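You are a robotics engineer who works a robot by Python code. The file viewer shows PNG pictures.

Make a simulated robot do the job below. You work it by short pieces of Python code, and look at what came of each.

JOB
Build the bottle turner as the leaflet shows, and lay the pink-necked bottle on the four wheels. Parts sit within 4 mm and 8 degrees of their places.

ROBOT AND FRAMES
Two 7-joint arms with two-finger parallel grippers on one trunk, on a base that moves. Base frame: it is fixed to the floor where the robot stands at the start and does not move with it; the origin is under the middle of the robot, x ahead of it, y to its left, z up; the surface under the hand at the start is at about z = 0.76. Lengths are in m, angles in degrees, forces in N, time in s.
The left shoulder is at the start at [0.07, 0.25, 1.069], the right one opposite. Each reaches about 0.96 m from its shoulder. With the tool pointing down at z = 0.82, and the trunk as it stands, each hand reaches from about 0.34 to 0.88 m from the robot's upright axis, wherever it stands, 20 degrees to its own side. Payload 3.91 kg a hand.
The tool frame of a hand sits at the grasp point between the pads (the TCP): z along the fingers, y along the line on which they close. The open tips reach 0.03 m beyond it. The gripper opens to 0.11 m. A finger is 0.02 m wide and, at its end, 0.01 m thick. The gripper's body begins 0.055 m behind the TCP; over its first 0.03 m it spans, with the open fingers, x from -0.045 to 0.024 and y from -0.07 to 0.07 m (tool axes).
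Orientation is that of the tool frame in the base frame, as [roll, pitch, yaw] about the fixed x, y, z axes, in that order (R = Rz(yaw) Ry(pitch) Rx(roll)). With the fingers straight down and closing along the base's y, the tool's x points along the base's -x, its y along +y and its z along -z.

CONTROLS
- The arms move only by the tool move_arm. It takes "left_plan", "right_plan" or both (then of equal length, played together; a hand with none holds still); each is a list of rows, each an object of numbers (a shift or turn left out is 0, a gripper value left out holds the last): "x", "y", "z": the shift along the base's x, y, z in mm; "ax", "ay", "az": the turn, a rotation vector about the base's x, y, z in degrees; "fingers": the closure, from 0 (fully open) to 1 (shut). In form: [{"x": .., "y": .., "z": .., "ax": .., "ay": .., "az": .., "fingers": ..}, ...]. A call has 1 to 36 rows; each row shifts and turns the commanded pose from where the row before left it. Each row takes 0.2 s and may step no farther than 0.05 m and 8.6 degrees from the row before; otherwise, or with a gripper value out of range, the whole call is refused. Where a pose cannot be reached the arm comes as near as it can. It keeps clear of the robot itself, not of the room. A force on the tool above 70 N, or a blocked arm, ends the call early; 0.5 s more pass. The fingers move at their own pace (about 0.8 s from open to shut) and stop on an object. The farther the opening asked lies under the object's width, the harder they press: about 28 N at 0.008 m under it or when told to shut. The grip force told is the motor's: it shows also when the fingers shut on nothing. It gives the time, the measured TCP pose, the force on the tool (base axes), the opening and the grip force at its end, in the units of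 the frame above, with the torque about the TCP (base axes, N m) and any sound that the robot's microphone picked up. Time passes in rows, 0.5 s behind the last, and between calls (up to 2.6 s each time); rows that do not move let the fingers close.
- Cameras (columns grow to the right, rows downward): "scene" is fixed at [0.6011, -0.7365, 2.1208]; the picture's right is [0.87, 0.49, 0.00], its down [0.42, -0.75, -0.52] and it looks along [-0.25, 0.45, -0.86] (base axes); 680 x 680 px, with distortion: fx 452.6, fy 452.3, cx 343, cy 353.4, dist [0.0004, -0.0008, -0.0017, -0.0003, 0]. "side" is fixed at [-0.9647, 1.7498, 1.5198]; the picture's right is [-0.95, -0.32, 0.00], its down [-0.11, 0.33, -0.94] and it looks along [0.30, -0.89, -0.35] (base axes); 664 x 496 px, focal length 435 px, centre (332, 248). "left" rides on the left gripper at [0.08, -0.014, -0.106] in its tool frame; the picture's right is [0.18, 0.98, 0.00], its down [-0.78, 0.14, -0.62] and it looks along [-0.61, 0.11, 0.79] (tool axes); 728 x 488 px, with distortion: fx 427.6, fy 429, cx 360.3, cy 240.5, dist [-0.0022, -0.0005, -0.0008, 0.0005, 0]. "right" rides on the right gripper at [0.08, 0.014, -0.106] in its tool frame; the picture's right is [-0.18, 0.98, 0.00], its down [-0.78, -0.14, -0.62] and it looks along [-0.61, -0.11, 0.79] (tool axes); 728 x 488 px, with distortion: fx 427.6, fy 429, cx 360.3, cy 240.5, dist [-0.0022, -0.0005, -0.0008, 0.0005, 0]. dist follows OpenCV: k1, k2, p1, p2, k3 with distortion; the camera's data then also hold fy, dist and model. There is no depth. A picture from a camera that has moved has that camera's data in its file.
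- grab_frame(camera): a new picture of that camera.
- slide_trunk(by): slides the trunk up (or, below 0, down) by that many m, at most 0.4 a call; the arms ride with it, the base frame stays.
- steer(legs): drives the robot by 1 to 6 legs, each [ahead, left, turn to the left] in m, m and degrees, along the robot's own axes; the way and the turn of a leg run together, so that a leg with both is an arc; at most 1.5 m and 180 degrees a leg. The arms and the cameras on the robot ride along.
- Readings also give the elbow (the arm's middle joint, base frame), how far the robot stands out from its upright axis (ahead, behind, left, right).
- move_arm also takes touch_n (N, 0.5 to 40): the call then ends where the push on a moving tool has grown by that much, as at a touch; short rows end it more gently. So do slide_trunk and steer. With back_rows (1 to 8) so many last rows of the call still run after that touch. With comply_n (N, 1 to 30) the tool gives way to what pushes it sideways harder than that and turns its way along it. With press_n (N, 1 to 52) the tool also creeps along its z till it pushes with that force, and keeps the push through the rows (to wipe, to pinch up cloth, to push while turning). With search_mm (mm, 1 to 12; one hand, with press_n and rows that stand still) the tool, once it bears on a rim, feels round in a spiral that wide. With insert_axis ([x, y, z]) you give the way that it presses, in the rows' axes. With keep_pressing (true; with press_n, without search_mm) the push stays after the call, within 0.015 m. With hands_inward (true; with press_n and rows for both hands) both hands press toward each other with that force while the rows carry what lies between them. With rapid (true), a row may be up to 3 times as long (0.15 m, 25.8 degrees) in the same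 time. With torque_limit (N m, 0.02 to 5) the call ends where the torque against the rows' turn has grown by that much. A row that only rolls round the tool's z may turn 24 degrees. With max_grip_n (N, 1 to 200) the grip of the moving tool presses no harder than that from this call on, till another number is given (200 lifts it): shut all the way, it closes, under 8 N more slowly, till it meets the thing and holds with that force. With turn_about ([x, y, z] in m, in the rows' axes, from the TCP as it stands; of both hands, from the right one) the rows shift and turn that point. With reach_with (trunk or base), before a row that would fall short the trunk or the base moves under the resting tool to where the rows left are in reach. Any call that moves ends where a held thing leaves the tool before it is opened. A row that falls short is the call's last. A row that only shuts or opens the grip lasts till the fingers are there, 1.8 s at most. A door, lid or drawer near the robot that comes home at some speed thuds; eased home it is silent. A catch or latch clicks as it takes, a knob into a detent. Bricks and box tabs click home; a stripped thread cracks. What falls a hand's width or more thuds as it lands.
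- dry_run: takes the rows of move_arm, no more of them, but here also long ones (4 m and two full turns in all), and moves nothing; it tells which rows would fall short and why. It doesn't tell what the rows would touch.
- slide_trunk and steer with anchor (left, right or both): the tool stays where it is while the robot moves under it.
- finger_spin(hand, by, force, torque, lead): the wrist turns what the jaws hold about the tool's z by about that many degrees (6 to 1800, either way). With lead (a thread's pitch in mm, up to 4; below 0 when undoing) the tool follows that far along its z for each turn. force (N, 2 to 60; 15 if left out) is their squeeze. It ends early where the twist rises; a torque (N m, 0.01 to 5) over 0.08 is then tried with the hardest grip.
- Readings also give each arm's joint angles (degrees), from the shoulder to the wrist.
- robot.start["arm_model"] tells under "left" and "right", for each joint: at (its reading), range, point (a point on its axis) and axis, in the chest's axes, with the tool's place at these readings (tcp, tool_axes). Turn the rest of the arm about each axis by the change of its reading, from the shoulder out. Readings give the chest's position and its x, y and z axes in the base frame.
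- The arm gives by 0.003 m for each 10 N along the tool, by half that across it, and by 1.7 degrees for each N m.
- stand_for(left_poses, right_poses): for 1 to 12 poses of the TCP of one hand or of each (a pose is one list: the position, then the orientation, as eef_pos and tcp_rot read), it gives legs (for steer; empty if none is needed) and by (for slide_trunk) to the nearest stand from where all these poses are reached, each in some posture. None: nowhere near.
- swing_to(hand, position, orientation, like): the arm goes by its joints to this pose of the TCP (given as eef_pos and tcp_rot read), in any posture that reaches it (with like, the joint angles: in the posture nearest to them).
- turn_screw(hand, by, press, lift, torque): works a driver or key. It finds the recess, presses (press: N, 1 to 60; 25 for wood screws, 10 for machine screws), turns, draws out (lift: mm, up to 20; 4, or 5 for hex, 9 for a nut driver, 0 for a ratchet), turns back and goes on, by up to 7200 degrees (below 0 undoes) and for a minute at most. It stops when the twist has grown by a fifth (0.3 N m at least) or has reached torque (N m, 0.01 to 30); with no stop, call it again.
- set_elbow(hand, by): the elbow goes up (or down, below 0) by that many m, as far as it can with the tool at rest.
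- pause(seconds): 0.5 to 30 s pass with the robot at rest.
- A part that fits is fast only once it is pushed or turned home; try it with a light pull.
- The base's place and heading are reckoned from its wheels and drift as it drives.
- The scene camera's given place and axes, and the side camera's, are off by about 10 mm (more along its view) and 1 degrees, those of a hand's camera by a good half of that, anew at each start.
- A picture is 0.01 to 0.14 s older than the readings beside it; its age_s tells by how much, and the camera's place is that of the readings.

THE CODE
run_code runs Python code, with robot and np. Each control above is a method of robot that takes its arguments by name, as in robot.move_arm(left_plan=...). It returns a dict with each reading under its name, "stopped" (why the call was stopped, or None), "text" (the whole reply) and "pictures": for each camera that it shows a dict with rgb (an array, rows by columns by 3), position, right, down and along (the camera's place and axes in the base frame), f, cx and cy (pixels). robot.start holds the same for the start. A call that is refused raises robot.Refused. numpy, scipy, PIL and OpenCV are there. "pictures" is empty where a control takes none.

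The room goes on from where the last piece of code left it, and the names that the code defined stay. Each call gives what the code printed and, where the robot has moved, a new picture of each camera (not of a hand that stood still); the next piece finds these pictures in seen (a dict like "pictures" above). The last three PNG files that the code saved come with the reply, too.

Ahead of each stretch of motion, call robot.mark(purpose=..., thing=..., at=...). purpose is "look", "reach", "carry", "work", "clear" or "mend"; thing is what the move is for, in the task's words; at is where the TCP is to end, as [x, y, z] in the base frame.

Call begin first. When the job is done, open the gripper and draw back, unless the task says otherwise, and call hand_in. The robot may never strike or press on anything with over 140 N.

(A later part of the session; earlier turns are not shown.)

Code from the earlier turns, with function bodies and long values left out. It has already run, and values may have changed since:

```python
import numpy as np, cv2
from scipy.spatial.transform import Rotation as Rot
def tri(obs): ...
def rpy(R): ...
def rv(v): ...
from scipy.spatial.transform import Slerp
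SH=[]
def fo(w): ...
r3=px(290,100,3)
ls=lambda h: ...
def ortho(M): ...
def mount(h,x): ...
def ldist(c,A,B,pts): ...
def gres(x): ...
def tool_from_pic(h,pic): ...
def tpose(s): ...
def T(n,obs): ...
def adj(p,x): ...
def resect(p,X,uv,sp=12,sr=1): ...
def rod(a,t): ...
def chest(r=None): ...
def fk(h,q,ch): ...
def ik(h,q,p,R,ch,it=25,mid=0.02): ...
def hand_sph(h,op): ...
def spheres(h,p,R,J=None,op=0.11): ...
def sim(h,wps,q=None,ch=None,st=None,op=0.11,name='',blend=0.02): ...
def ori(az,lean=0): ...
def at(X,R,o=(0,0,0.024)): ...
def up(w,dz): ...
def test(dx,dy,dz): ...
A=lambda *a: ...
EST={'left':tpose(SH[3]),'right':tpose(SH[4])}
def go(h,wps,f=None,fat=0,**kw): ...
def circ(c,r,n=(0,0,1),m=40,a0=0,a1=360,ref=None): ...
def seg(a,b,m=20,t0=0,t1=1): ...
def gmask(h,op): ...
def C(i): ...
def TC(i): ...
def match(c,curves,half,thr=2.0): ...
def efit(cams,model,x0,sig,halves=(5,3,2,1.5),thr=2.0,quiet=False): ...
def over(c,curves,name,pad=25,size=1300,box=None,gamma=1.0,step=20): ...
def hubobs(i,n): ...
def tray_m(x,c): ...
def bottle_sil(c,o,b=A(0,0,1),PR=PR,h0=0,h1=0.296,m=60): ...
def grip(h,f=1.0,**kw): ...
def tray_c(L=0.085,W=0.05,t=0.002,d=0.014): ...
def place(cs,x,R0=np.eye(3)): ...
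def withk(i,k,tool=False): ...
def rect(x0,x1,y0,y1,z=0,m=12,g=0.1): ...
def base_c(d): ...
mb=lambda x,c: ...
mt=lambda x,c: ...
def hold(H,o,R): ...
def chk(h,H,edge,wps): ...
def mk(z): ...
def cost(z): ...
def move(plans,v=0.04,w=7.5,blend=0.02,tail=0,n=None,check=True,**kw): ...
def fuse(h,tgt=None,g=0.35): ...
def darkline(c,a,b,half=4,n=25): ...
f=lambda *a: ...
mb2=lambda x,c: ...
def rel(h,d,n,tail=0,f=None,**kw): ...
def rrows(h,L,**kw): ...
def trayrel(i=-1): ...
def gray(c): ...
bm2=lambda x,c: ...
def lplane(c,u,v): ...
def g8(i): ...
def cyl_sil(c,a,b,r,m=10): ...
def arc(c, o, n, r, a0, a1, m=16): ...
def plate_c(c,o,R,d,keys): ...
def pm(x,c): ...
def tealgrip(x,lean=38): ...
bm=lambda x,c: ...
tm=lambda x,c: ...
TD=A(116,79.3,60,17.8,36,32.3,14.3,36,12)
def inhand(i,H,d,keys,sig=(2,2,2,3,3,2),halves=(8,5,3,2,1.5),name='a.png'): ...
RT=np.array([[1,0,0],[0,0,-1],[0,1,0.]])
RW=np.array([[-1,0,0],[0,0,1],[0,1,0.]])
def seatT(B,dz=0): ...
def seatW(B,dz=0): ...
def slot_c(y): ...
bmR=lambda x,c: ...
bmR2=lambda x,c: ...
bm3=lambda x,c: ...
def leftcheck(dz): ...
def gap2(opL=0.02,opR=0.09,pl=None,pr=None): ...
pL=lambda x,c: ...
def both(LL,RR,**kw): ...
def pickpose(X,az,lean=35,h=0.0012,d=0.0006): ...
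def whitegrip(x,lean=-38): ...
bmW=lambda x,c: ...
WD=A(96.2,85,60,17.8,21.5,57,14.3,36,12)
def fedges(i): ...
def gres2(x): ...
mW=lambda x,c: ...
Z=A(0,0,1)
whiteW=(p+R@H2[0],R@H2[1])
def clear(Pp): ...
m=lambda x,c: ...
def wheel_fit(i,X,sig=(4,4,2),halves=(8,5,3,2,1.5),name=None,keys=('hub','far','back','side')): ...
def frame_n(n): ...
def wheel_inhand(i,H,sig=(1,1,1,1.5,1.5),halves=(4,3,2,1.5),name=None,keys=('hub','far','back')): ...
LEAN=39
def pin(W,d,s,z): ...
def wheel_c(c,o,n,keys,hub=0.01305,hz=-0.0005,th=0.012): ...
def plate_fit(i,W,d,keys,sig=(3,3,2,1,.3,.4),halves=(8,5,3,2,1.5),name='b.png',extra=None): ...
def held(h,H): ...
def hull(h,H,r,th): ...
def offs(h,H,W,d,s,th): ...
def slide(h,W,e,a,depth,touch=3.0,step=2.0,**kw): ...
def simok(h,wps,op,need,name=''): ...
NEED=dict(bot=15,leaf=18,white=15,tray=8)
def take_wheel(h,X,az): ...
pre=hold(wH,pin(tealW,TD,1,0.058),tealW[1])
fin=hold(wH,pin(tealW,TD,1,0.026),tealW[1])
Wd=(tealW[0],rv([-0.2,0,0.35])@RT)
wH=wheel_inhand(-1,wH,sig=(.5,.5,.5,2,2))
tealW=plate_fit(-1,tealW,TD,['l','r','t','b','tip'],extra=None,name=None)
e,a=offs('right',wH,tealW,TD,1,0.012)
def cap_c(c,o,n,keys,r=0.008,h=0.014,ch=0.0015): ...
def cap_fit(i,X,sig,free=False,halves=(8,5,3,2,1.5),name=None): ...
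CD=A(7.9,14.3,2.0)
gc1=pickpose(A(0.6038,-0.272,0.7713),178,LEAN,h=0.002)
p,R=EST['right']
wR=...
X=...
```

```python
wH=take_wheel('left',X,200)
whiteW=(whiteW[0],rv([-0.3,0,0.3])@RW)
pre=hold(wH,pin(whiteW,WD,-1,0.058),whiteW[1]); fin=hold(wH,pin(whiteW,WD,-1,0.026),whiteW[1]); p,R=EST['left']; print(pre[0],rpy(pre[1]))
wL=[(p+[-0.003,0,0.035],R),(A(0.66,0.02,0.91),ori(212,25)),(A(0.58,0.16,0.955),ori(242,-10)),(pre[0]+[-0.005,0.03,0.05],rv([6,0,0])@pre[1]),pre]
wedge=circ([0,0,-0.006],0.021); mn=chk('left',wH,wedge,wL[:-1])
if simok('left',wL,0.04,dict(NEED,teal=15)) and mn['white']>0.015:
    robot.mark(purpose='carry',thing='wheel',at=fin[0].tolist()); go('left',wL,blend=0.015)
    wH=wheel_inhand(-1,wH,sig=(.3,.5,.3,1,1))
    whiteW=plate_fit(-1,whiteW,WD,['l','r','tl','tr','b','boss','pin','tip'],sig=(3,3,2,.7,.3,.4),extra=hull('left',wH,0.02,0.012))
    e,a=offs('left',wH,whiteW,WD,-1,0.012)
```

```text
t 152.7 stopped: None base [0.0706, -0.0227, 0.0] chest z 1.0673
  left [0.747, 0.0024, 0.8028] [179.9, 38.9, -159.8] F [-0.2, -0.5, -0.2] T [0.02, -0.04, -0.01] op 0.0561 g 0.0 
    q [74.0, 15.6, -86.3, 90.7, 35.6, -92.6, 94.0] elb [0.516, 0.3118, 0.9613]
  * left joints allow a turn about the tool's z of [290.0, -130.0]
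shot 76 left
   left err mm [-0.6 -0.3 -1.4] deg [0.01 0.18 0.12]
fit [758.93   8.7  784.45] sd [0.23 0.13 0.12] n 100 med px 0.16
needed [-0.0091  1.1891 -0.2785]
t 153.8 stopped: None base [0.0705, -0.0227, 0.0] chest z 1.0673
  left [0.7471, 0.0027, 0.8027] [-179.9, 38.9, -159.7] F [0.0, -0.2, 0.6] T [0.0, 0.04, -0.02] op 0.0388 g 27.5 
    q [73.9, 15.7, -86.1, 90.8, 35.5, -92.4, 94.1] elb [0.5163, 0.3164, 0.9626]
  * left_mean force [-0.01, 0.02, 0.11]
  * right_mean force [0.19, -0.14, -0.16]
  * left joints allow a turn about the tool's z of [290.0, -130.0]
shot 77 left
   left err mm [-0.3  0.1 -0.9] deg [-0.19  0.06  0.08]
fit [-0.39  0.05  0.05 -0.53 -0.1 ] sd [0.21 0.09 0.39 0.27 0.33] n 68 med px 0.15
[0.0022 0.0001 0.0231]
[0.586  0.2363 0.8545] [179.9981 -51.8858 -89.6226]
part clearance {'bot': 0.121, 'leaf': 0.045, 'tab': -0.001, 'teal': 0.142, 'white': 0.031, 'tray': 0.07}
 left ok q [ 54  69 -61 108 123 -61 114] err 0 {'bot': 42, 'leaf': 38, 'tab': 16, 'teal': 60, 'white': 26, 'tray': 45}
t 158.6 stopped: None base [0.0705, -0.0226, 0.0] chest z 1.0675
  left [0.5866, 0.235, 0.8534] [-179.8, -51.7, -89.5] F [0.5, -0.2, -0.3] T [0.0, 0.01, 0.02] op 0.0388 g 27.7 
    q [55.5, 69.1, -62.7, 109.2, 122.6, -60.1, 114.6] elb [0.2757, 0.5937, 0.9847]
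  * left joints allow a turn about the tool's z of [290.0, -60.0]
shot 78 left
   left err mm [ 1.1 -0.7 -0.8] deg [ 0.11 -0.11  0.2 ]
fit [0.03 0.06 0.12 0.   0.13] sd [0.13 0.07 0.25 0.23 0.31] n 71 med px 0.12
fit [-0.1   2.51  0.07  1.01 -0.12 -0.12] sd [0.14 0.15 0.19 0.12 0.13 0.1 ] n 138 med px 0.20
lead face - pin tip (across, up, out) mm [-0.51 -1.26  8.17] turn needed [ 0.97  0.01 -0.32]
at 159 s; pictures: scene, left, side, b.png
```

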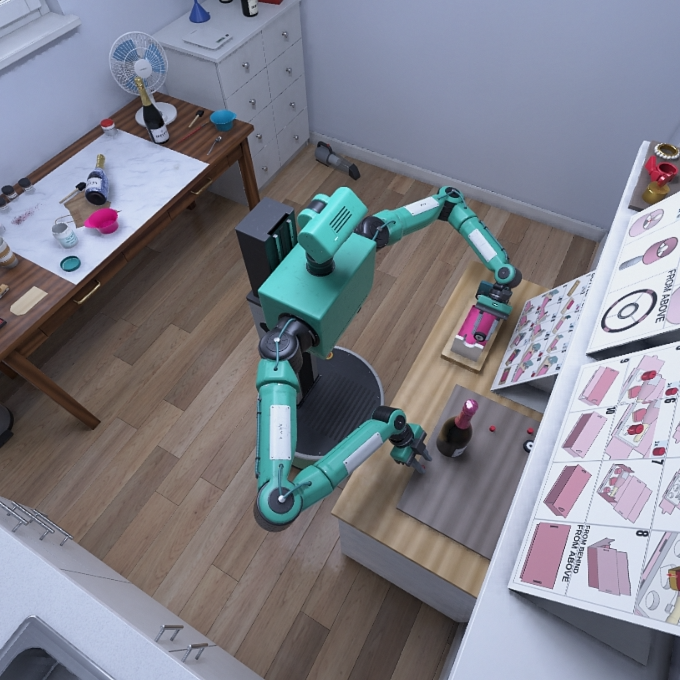

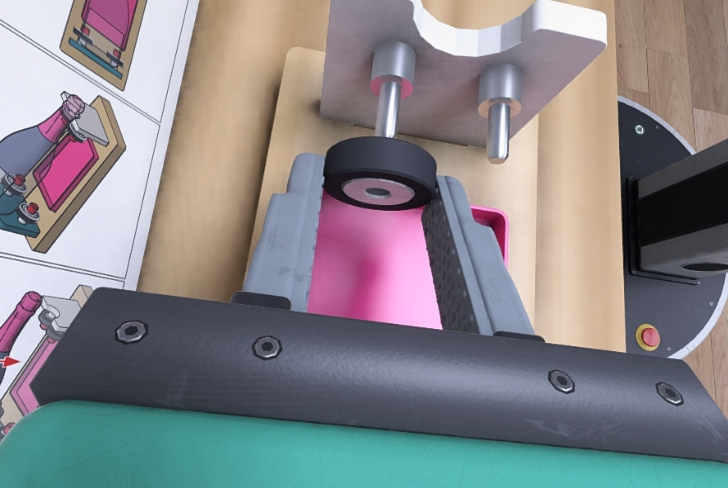

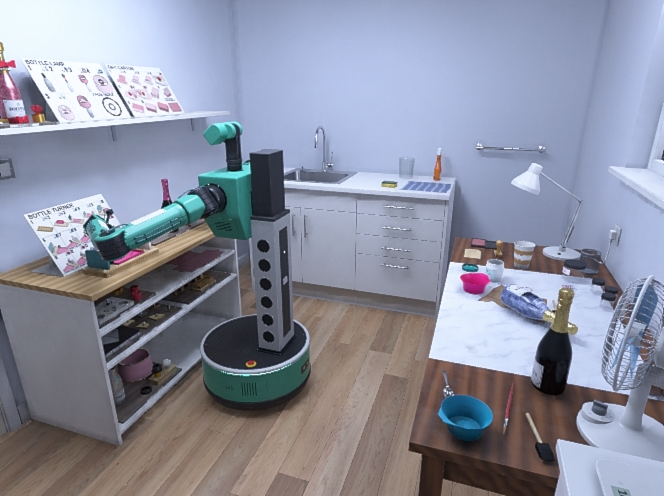

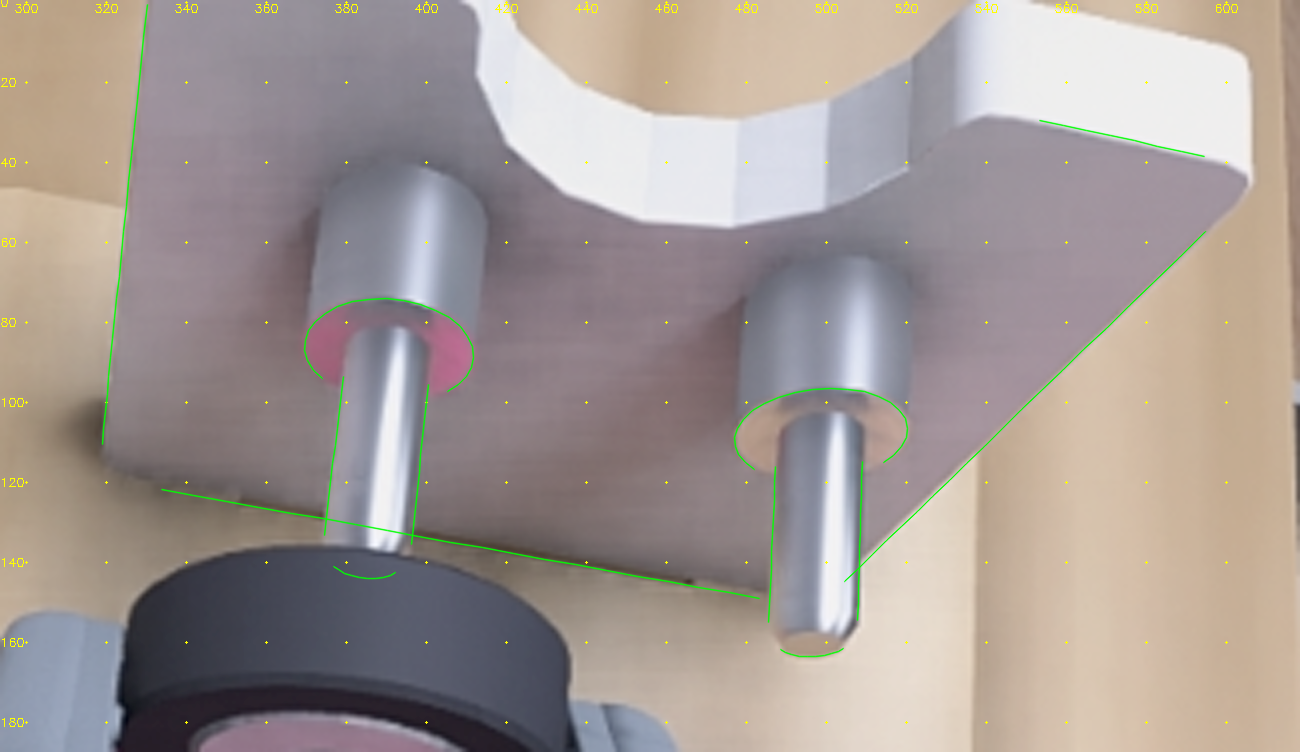

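```python
robot.mark(purpose='work',thing='wheel',at=fin[0].tolist())
Wd=(whiteW[0],rv([0.2,0,0.25])@RW)
r=slide('left',Wd,A(e[0],-1.15,e[2]),A(0,0,-0.2),22.3)
wH=wheel_inhand(-1,wH,sig=(.5,.5,.5,2,2))
whiteW=plate_fit(-1,whiteW,WD,['l','r','tl','tr','boss1','pin1','tip1'],sig=(2,2,2,.7,.3,.4),extra=hull('left',wH,0.02,0.012))
e,a=offs('left',wH,whiteW,WD,-1,0.012)
```

```text
t 162.3 stopped: None base [0.0705, -0.0227, 0.0] chest z 1.0675
  left [0.5874, 0.2051, 0.8552] [-179.9, -51.7, -89.9] F [0.4, -0.2, -0.4] T [0.01, 0.0, -0.02] op 0.0388 g 28.3 
    q [56.5, 66.1, -63.3, 110.7, 119.6, -58.8, 119.0] elb [0.2917, 0.5823, 0.9771]
  * left joints allow a turn about the tool's z of [300.0, -60.0]
shot 79 left
   left err mm [ 0.9 -0.6  0.8] deg [ 0.05 -0.01 -0.14]
fit [-0.11  0.04  0.19 -0.14 -0.04] sd [0.2  0.08 0.37 0.29 0.32] n 65 med px 0.13
fit [ 0.21 -0.97 -0.22  0.14  0.    0.18] sd [0.16 0.29 0.23 0.26 0.16 0.12] n 79 med px 0.14
lead face - pin tip (across, up, out) mm [ -0.     0.39 -21.52] turn needed [0.95 0.   0.14]
at 162 s; pictures: scene, left, side, b.png
```

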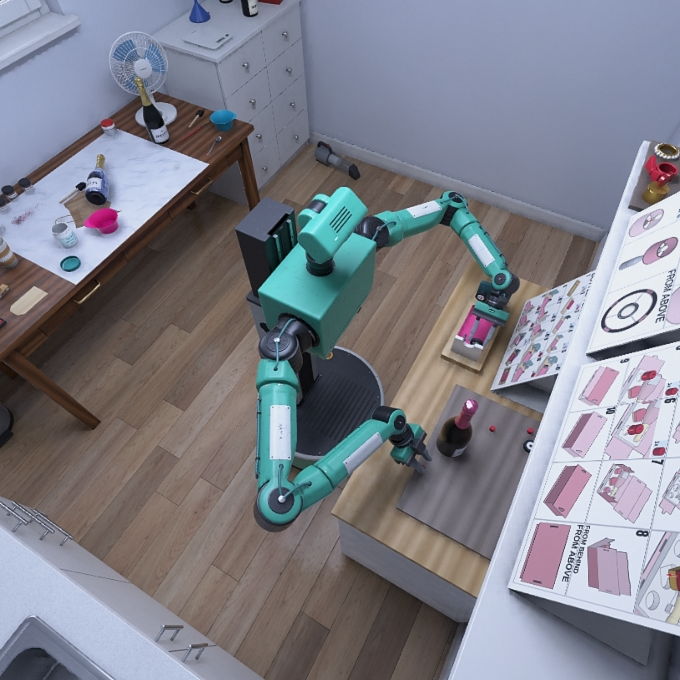

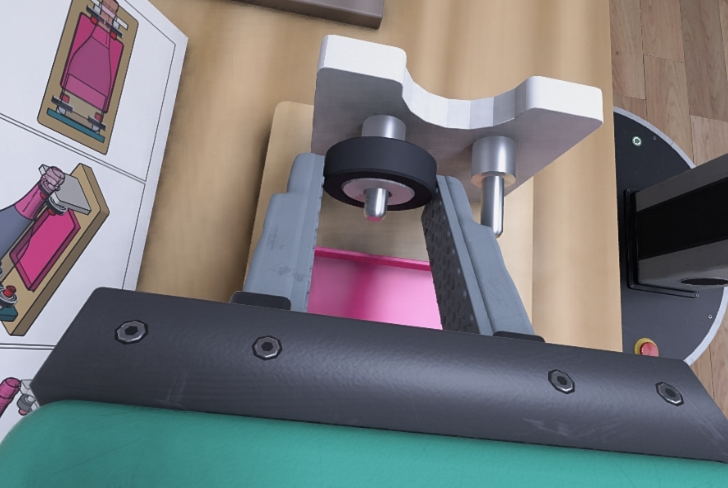

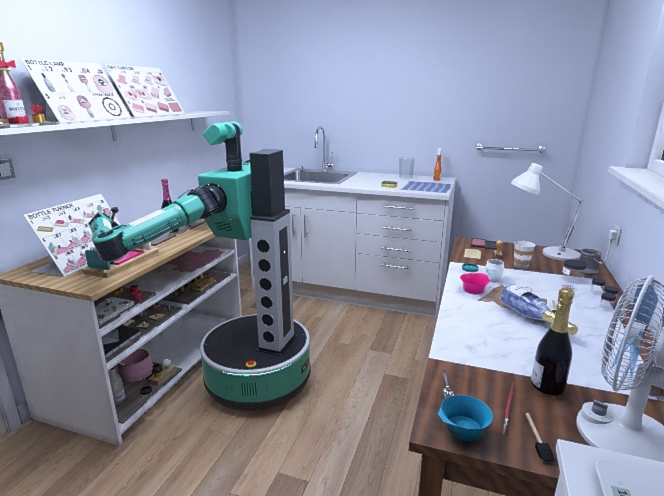

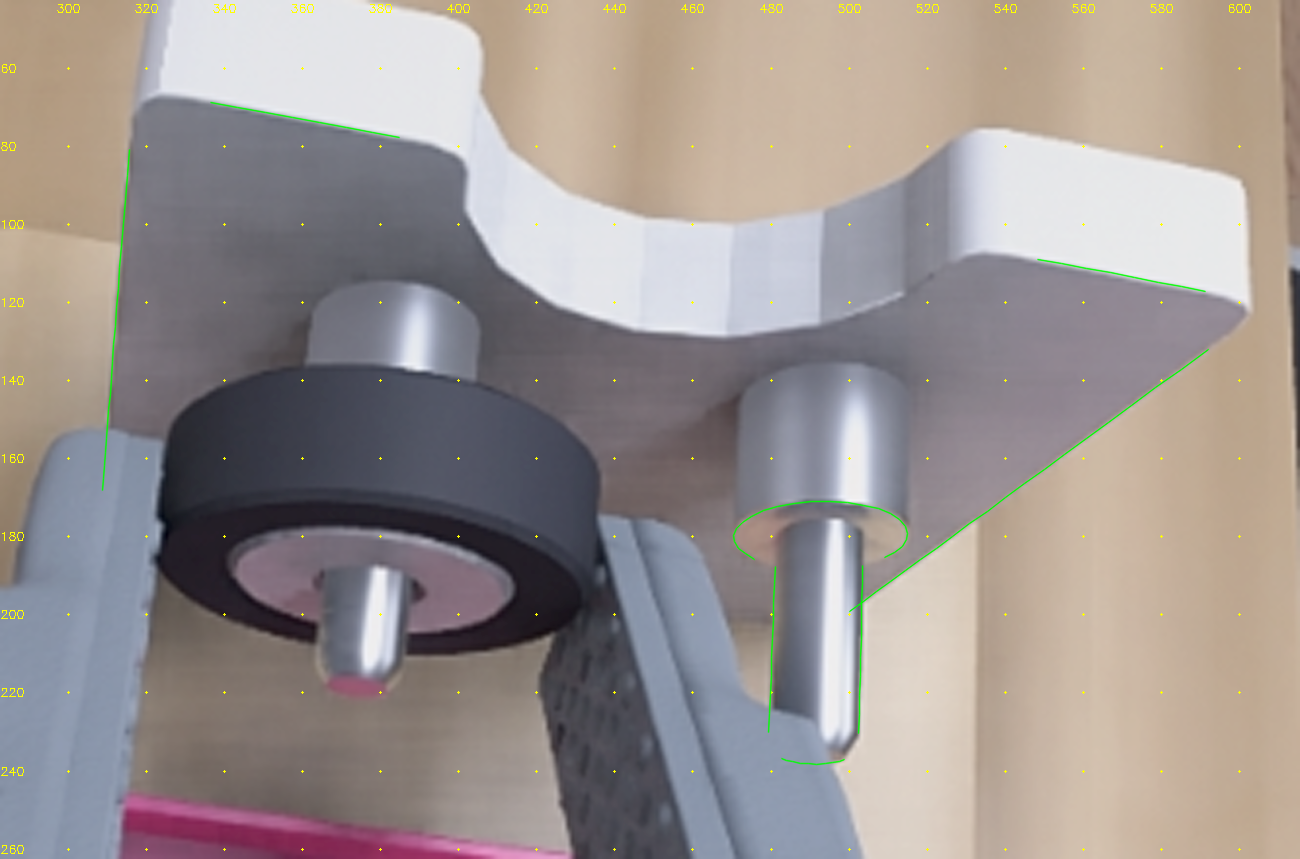

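```python
def finger_pts(op):
    L=[]
    for s in(-1,1):
        for z in np.arange(0.0305,-0.03,-0.0015):
            t=0.0108 if z>0.0145 else 0.0165
            for x in np.linspace(-.0103,.0103,9):
                for y in np.linspace(0,t,5): L.append([x,s*(op/2+y),z])
    return np.array(L)
def d_cyl(X,o,n,r,h):
    a=(X-o)@n; rho=np.linalg.norm(X-o-a[:,None]*n,axis=1); da=np.maximum(-a,a-h); dr=rho-r
    return np.where((da<0)&(dr<0),np.maximum(da,dr),np.hypot(np.clip(da,0,None),np.clip(dr,0,None))).min()
whiteW=(whiteW[0]+[0,-0.0008,0.0004],rv([0,0,0.3])@RW)
for roll in(-65,-55,35,40,45,50):
    f=hold(wH,pin(whiteW,WD,1,0.0263),whiteW[1]@rv([0,0,roll]))
    print(roll,[round(d_cyl(finger_pts(op)@f[1].T+f[0],pin(whiteW,WD,-1,0.0143),whiteW[1][:,2],0.02,0.012)*1e3,1) for op in(0.039,0.046)],f[1][:,0],{k:int(v*1e3) for k,v in clear(spheres('left',*f,None,0.046)).items()})
g4=pickpose(A(0.8645,-0.0475,0.7725),165,LEAN,h=0.0019); p,R=EST['left']
wL=[(p+[0,0.028,0.016],R),(p+[0,0.04,0.065],rv([6,0,0])@R),(A(0.59,0.15,0.955),ori(235,-12)),(A(0.69,-0.005,0.915),ori(190,22)),(A(0.83,-0.04,0.86),ori(168,37)),up(g4,0.035)]
if simok('left',wL+[g4],0.056,dict(NEED,white=0)):
    robot.mark(purpose='clear',thing='wheel',at=wL[0][0].tolist()); grip('left',fo(0.046))
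    robot.mark(purpose='reach',thing='wheel',at=g4[0].tolist()); go('left',wL,f=fo(0.054),fat=0.4,blend=0.015)
    X=wheel_fit(-1,[0.8645,-0.0475,0.7845],name='b.png')
```

```text
-65 [np.float64(5.3), np.float64(5.7)] [-0.7083 -0.6232  0.3315] {'bot': 326, 'leaf': 167, 'tab': 17, 'teal': 57, 'white': 15, 'tray': 10}
-55 [np.float64(2.3), np.float64(2.4)] [-0.6399 -0.6228  0.4501] {'bot': 324, 'leaf': 163, 'tab': 28, 'teal': 57, 'white': 15, 'tray': 15}
35 [np.float64(-2.4), np.float64(-2.8)] [ 0.4533 -0.6171  0.6432] {'bot': 319, 'leaf': 91, 'tab': 40, 'teal': 54, 'white': -4, 'tray': 26}
40 [np.float64(-1.2), np.float64(-1.2)] [ 0.5076 -0.6168  0.6015] {'bot': 319, 'leaf': 85, 'tab': 37, 'teal': 49, 'white': -3, 'tray': 23}
45 [np.float64(0.1), np.float64(0.1)] [ 0.5582 -0.6166  0.5553] {'bot': 319, 'leaf': 79, 'tab': 34, 'teal': 44, 'white': -1, 'tray': 20}
50 [np.float64(2.0), np.float64(2.0)] [ 0.6044 -0.6163  0.5048] {'bot': 319, 'leaf': 69, 'tab': 31, 'teal': 39, 'white': 0, 'tray': 17}
 left ok q [ 80  12 -92  70  51 -57  55] err 0 {'bot': 60, 'leaf': 42, 'tab': 8, 'teal': 63, 'white': 7, 'tray': 50}
t 162.9 stopped: None base [0.0705, -0.0227, 0.0] chest z 1.0675
  left [0.5876, 0.2049, 0.8553] [179.9, -51.8, -89.8] F [-0.4, 0.4, 0.3] T [0.0, 0.02, -0.01] op 0.0456 g 0.0 
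    q [56.5, 66.1, -63.3, 110.7, 119.6, -58.9, 119.0] elb [0.2917, 0.5823, 0.9771]
  * left_mean force [-0.16, -0.59, -0.4]
  * right_mean force [0.17, -0.31, -0.19]
  * left joints allow a turn about the tool's z of [300.0, -60.0]
shot 80 left
   left err mm [ 0.7 -0.5  0.6] deg [-0.03  0.09 -0.13]
t 168.9 stopped: None base [0.0705, -0.0227, 0.0] chest z 1.07
  left [0.852, -0.0454, 0.8381] [-180.0, 39.0, 165.2] F [-0.1, -0.2, 0.0] T [0.0, -0.04, 0.0] op 0.0537 g 0.1 
    q [82.1, 13.0, -89.7, 72.6, 52.0, -60.2, 54.5] elb [0.5268, 0.2957, 1.0145]
  * left joints allow a turn about the tool's z of [240.0, -160.0]
shot 81 left
   left err mm [-0.8 -1.1 -0.5] deg [0.03 0.02 0.19]
fit [866.09 -47.22 784.01] sd [0.27 0.05 0.18] n 100 med px 0.13
at 169 s; pictures: scene, left, side, b.png
```

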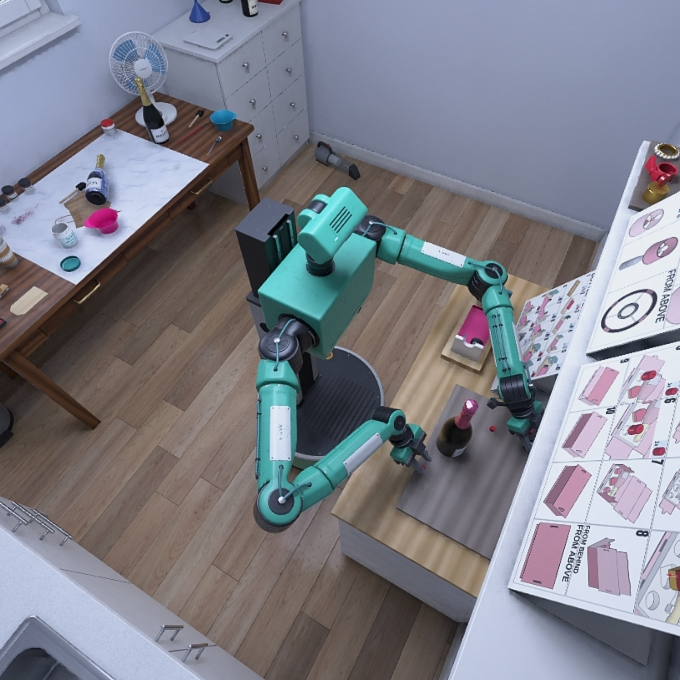

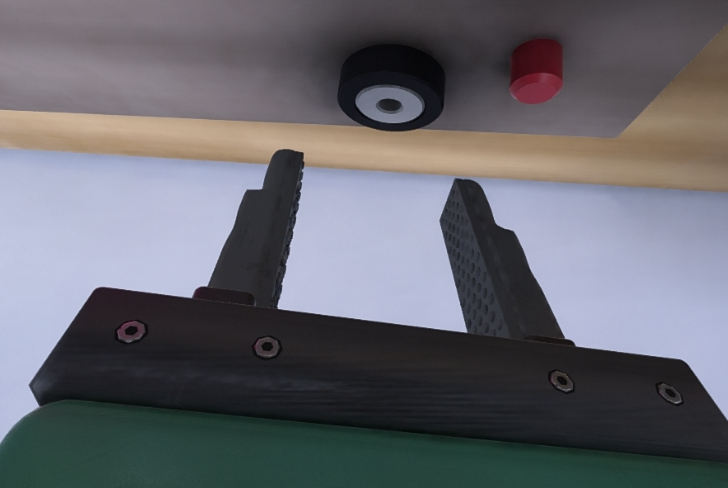

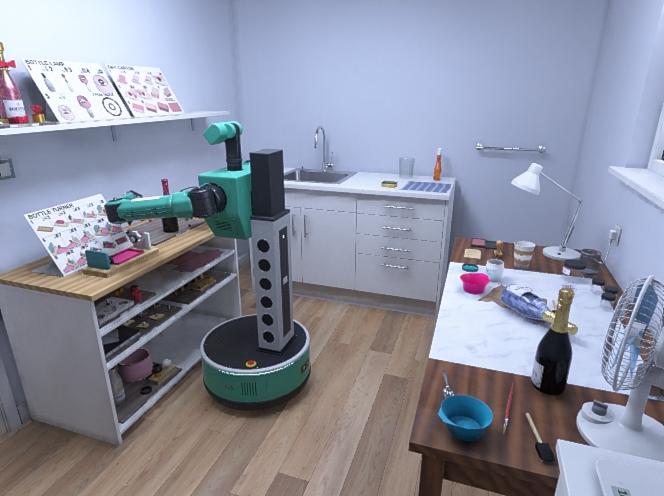

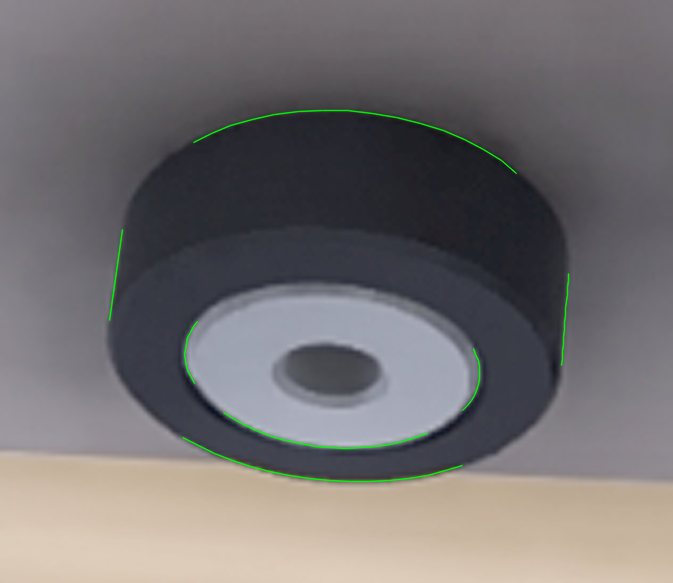

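```python
xB=cap_fit(-1,[0.8495,0.001,0.786],[1.5,1.5,.7]); g4=pickpose(X-[0,0,0.012],165,LEAN,h=0.0019)
dcap=d_cyl(finger_pts(0.054)@g4[1].T+g4[0],xB[:3]/1e3-[0,0,.014],Z,0.008,0.014); print('finger to cap',dcap); assert dcap>0.004
wH=take_wheel('left',X,165)
Rr=whiteW[1]@rv([0,0,-57])
pre=hold(wH,pin(whiteW,WD,1,0.059),Rr); fin=hold(wH,pin(whiteW,WD,1,0.026),Rr); p,R=EST['left']; print(pre[0],rpy(pre[1]))
sl=Slerp([0,1],Rot.from_matrix([R,pre[1]])); I=lambda t:sl(t).as_matrix()
wL=[(p+[-0.003,0,0.035],R),(A(0.69,-0.01,0.905),I(0.25)),(A(0.555,0.14,0.955),I(0.62)),(pre[0]+[0,0.025,0.05],I(0.93)),pre]
mn=chk('left',wH,wedge,wL[:-1])
if simok('left',wL+[fin],0.04,dict(NEED,teal=15,white=12)) and mn['white']>0.015:
    robot.mark(purpose='carry',thing='wheel',at=fin[0].tolist()); go('left',wL,blend=0.015)
    wH=wheel_inhand(-1,wH,sig=(.3,.5,.3,1,1))
    whiteW=plate_fit(-1,whiteW,WD,['r','tr','tl','boss1','pin1','tip'],sig=(3,3,2,.5,.3,.4),extra=hull('left',wH,0.02,0.012))
    e,a=offs('left',wH,whiteW,WD,1,0.012)
```

```text
fit [850.4    1.36 786.99   7.9   14.3    2.  ] sd [0.4  0.12 0.3  0.01 0.01 0.01] n 64 med px 0.16
finger to cap 0.005950074963081593
t 170.2 stopped: None base [0.0705, -0.0227, 0.0] chest z 1.0678
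  left [0.8537, -0.0445, 0.8032] [-179.9, 39.0, 164.9] F [0.2, 0.4, -0.3] T [0.04, 0.01, 0.04] op 0.0537 g 0.0 
    q [80.1, 12.5, -91.6, 70.7, 50.7, -57.0, 54.8] elb [0.5268, 0.2921, 0.9992]
  * left joints allow a turn about the tool's z of [240.0, -160.0]
shot 82 left
   left err mm [-0.7 -0.4 -0.3] deg [ 0.03  0.02 -0.25]
fit [865.54 -47.87 783.55] sd [0.25 0.05 0.11] n 100 med px 0.15
needed [-0.3053 -0.5276 -0.3542]
t 171.4 stopped: None base [0.0705, -0.0226, 0.0] chest z 1.0678
  left [0.8532, -0.0439, 0.8039] [-179.8, 39.2, 164.9] F [0.6, 0.8, 0.9] T [0.03, 0.01, 0.01] op 0.0388 g 28.0 
    q [80.0, 12.7, -91.5, 71.0, 50.5, -56.8, 55.0] elb [0.527, 0.2949, 1.0014]
  * left_mean force [0.06, 0.03, 0.23]
  * right_mean force [-0.24, -0.08, 0.25]
  * left joints allow a turn about the tool's z of [240.0, -160.0]
shot 83 left
   left err mm [-0.8  0.8  0.9] deg [-0.17 -0.11 -0.2 ]
fit [-0.05  0.06 -0.08 -0.68 -0.04] sd [0.21 0.09 0.39 0.27 0.32] n 68 med px 0.15
[0.0031 0.0001 0.0226]
[0.5334 0.2375 0.8489] [-111.9087  -25.3172 -136.4025]
part clearance {'bot': 0.091, 'leaf': 0.084, 'tab': -0.002, 'teal': 0.147, 'white': 0.028, 'tray': 0.07}
 left ok q [ 59  82 -87 131 127  -4  57] err 0 {'bot': 71, 'leaf': 32, 'tab': 16, 'teal': 46, 'white': 12, 'tray': 16}
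t 176.2 stopped: None base [0.0705, -0.0226, 0.0] chest z 1.0673
  left [0.5341, 0.2359, 0.8486] [-112.1, -25.2, -136.2] F [0.3, -0.3, -0.7] T [0.0, -0.03, -0.02] op 0.0388 g 27.6 
    q [42.7, 85.9, -69.8, 129.3, 149.7, -9.3, 33.6] elb [0.1799, 0.6211, 1.0366]
  * left joints allow a turn about the tool's z of [240.0, -150.0]
shot 84 left
   left err mm [ 1.1 -1.1 -0.3] deg [ 0.24 -0.01  0.07]
fit [0.15 0.05 0.14 0.12 0.1 ] sd [0.13 0.08 0.25 0.23 0.33] n 70 med px 0.12
fit [ 1.41  0.55 -0.06 -0.02 -0.16 -0.  ] sd [0.39 0.57 0.29 0.29 0.16 0.29] n 63 med px 0.12
lead face - pin tip (across, up, out) mm [ 0.92 -0.    9.87] turn needed [0.05 0.   0.02]
at 176 s; pictures: scene, left, side, b.png
```

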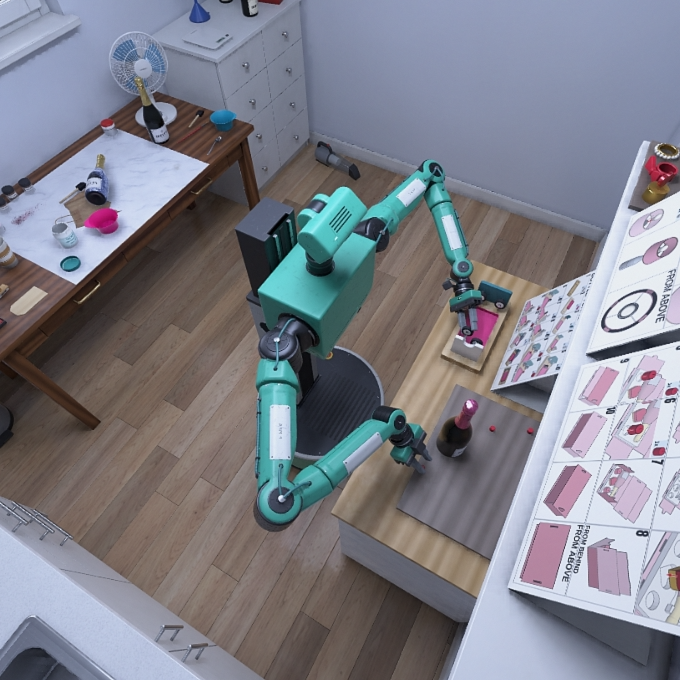

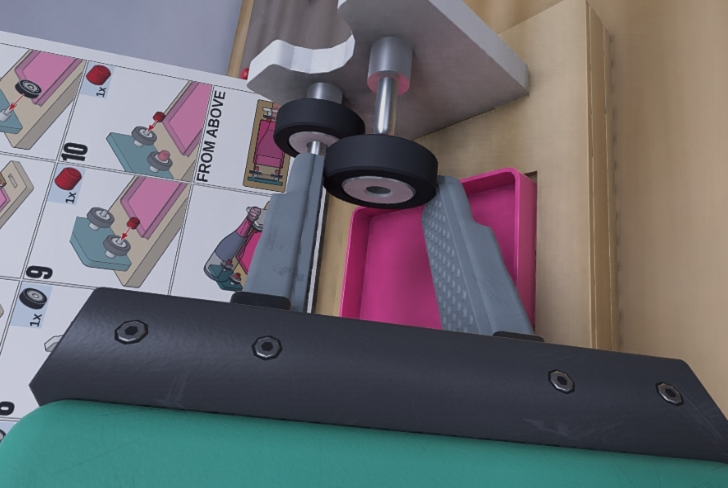

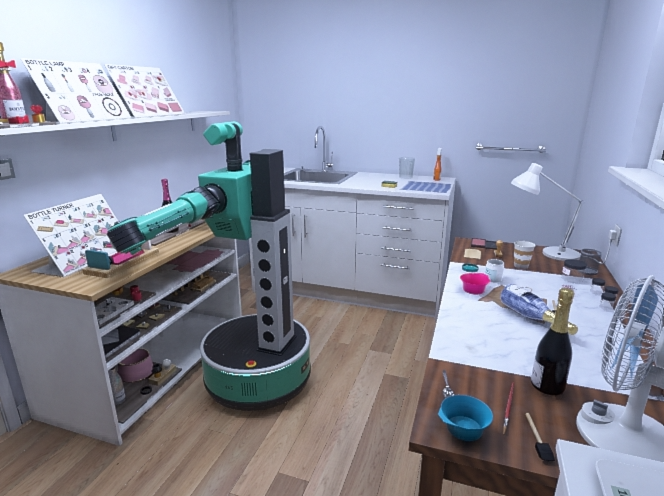

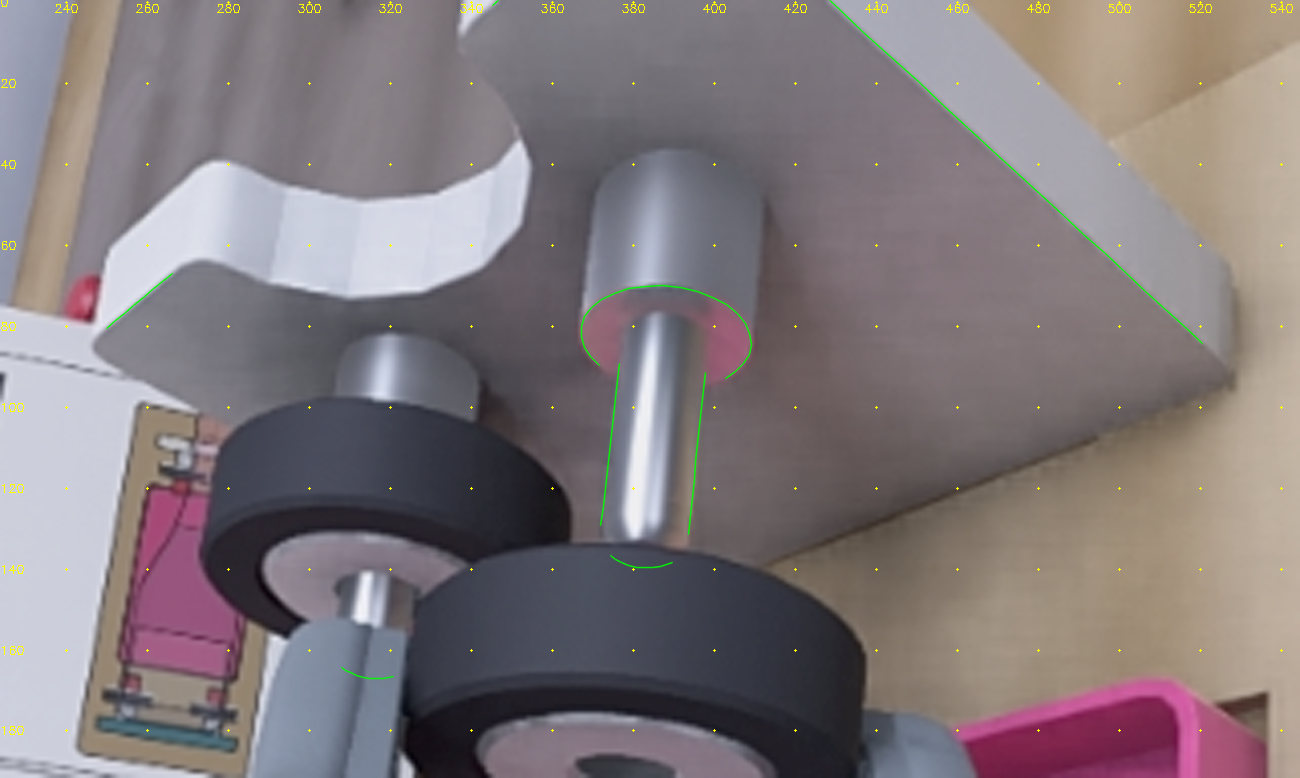

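```python
robot.mark(purpose='work',thing='wheel',at=fin[0].tolist())
r=slide('left',whiteW,A(0.85,0,e[2]),A(0,0,0),22.3)
wH=wheel_inhand(-1,wH,sig=(.5,.5,.5,2,2))
whiteW=plate_fit(-1,whiteW,WD,['r','tl','tr','tip1'],sig=(2,2,2,.5,.3,.4))
e,a=offs('left',wH,whiteW,WD,1,0.012)
```

```text
t 179.8 stopped: None base [0.0706, -0.0227, 0.0] chest z 1.0673
  left [0.5345, 0.2061, 0.8483] [-112.1, -25.2, -136.2] F [0.0, 0.2, 0.1] T [0.01, 0.01, 0.02] op 0.0388 g 28.1 
    q [60.3, 82.5, -87.9, 131.5, 124.3, -4.1, 59.7] elb [0.2034, 0.6197, 1.0322]
  * left joints allow a turn about the tool's z of [250.0, -150.0]
shot 85 left
   left err mm [-0.7  1.4  0.7] deg [ 0.09 -0.    0.02]
fit [-0.04 -0.01  0.09 -0.15  0.02] sd [0.2  0.08 0.37 0.3  0.34] n 65 med px 0.17
fit [ 0.22  0.01  0.25 -0.13  0.05  0.  ] sd [0.37 0.27 0.23 0.25 0.21 0.26] n 46 med px 0.03
lead face - pin tip (across, up, out) mm [  0.47  -0.08 -21.98] turn needed [-0.18 -0.   -0.12]
at 180 s; pictures: scene, left, side, b.png
```

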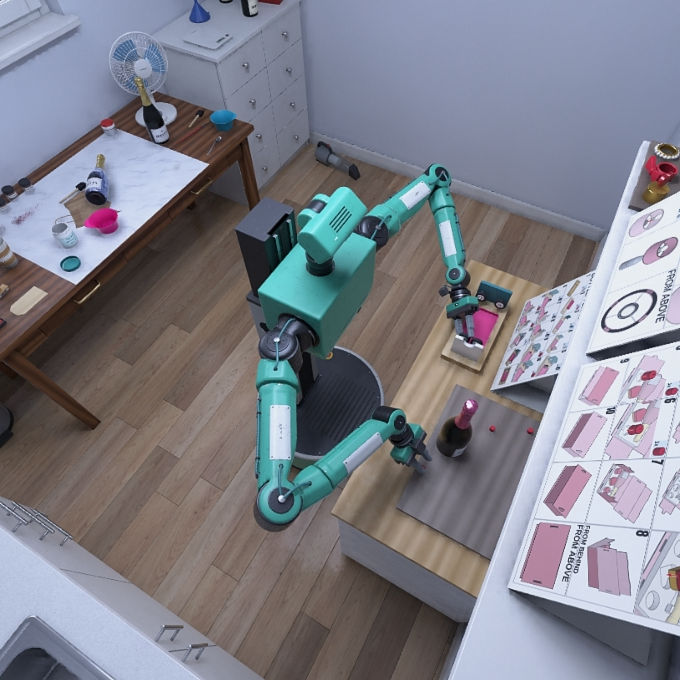

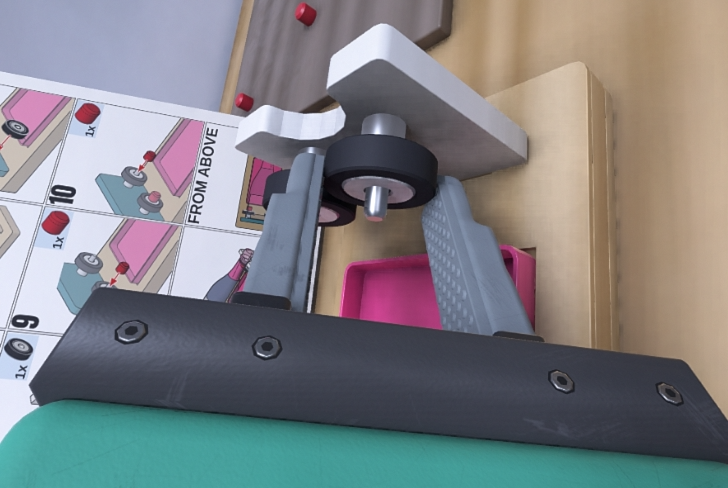

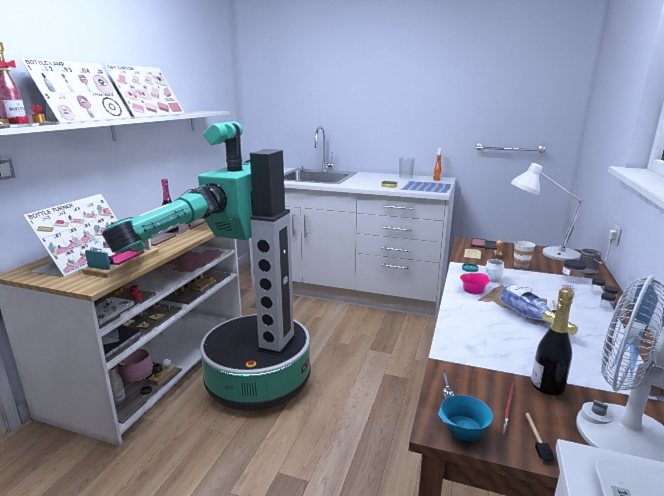

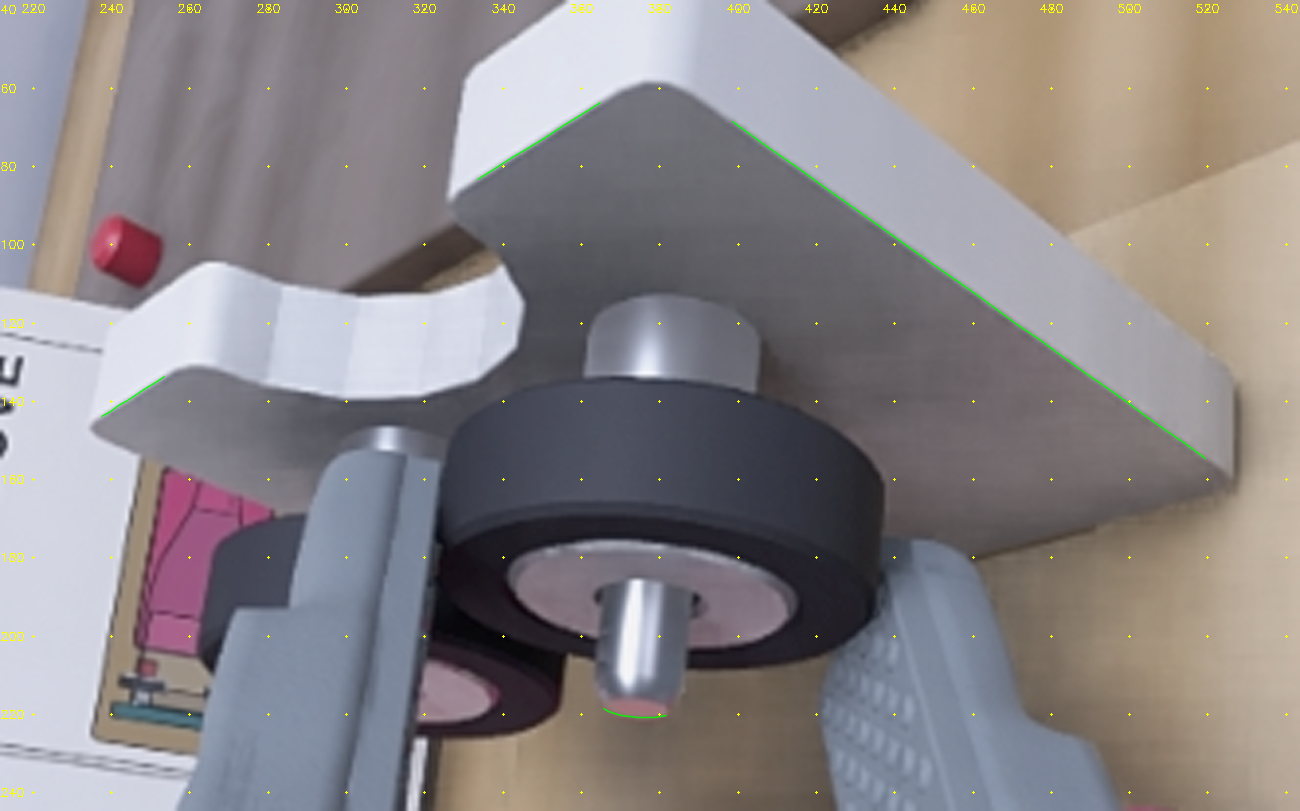

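```python
tealW=(A(0.5633,0.4174,0.7856),rv([-0.2,0,0.4])@RT)
topT=tealW[0]+tealW[1]@A(-0.031,0.0793,-0.006)
hp=at(topT,ori(180,32),(0.01,0,0.0303)); p,R=EST['left']
sl=Slerp([0,1],Rot.from_matrix([R,hp[1]])); I=lambda t:sl(t).as_matrix()
wL=[(p+[-0.005,0.032,0.004],R),(p+[-0.02,0.08,0.06],I(0.25)),(hp[0]+[-0.005,-0.02,0.035],I(0.93)),up(hp,0.008)]
capH0=(A(0.0015,0,0.0213),frame_n(ori(0,LEAN).T@Z))
for s in(-1,1): print('gap',gap2(0.0,0.03,hp,hold(capH0,pin(tealW,TD,s,0.040),tealW[1])))
if simok('left',wL,0.046,dict(NEED,white=5,teal=10)):
    robot.mark(purpose='clear',thing='wheel',at=wL[0][0].tolist()); grip('left',fo(0.047))
    robot.mark(purpose='reach',thing='teal plate',at=hp[0].tolist()); go('left',wL,f=1.0,fat=0.45,blend=0.012)
    tealL=plate_fit(-1,tealW,TD,['l','Bl','t','Bt','tip'],sig=(3,3,2,.7,.3,.4))
```

```text
gap 0.030907863097018876
gap 0.07429907599946073
 left ok q [ 57  97 -60 133  70 -60  43] err 0 {'bot': 332, 'leaf': 163, 'tab': 26, 'teal': 32, 'white': 17, 'tray': 15}
t 180.4 stopped: None base [0.0705, -0.0227, 0.0] chest z 1.0673
  left [0.5345, 0.206, 0.8485] [-112.1, -25.3, -136.2] F [-0.4, -0.1, 0.0] T [-0.01, -0.01, 0.0] op 0.0467 g 0.0 
    q [60.5, 82.5, -88.1, 131.5, 124.2, -4.1, 59.9] elb [0.2034, 0.6197, 1.0322]
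  * left_mean force [-0.11, 0.08, 0.0]
  * right_mean force [0.29, -0.1, -0.11]
  * left joints allow a turn about the tool's z of [250.0, -150.0]
shot 86 left
   left err mm [-0.5  0.8  0.6] deg [0.   0.06 0.02]
t 183.8 stopped: None base [0.0706, -0.0226, 0.0] chest z 1.0673
  left [0.5252, 0.4231, 0.9018] [179.9, 31.9, 179.7] F [1.0, 0.3, 0.0] T [-0.02, 0.0, -0.02] op 0.0 g 22.0 
    q [54.4, 98.2, -57.9, 133.1, 70.0, -59.5, 42.8] elb [0.1144, 0.6249, 1.1007]
  * left joints allow a turn about the tool's z of [210.0, -130.0]
shot 87 left
   left err mm [ 1.   0.1 -1.7] deg [ 0.08  0.1  -0.31]
fit [ 0.9  -1.11  0.83  0.19  0.06  0.17] sd [0.6  0.21 0.69 0.26 0.29 0.14] n 53 med px 0.26
at 184 s; pictures: scene, left, side, b.png
```

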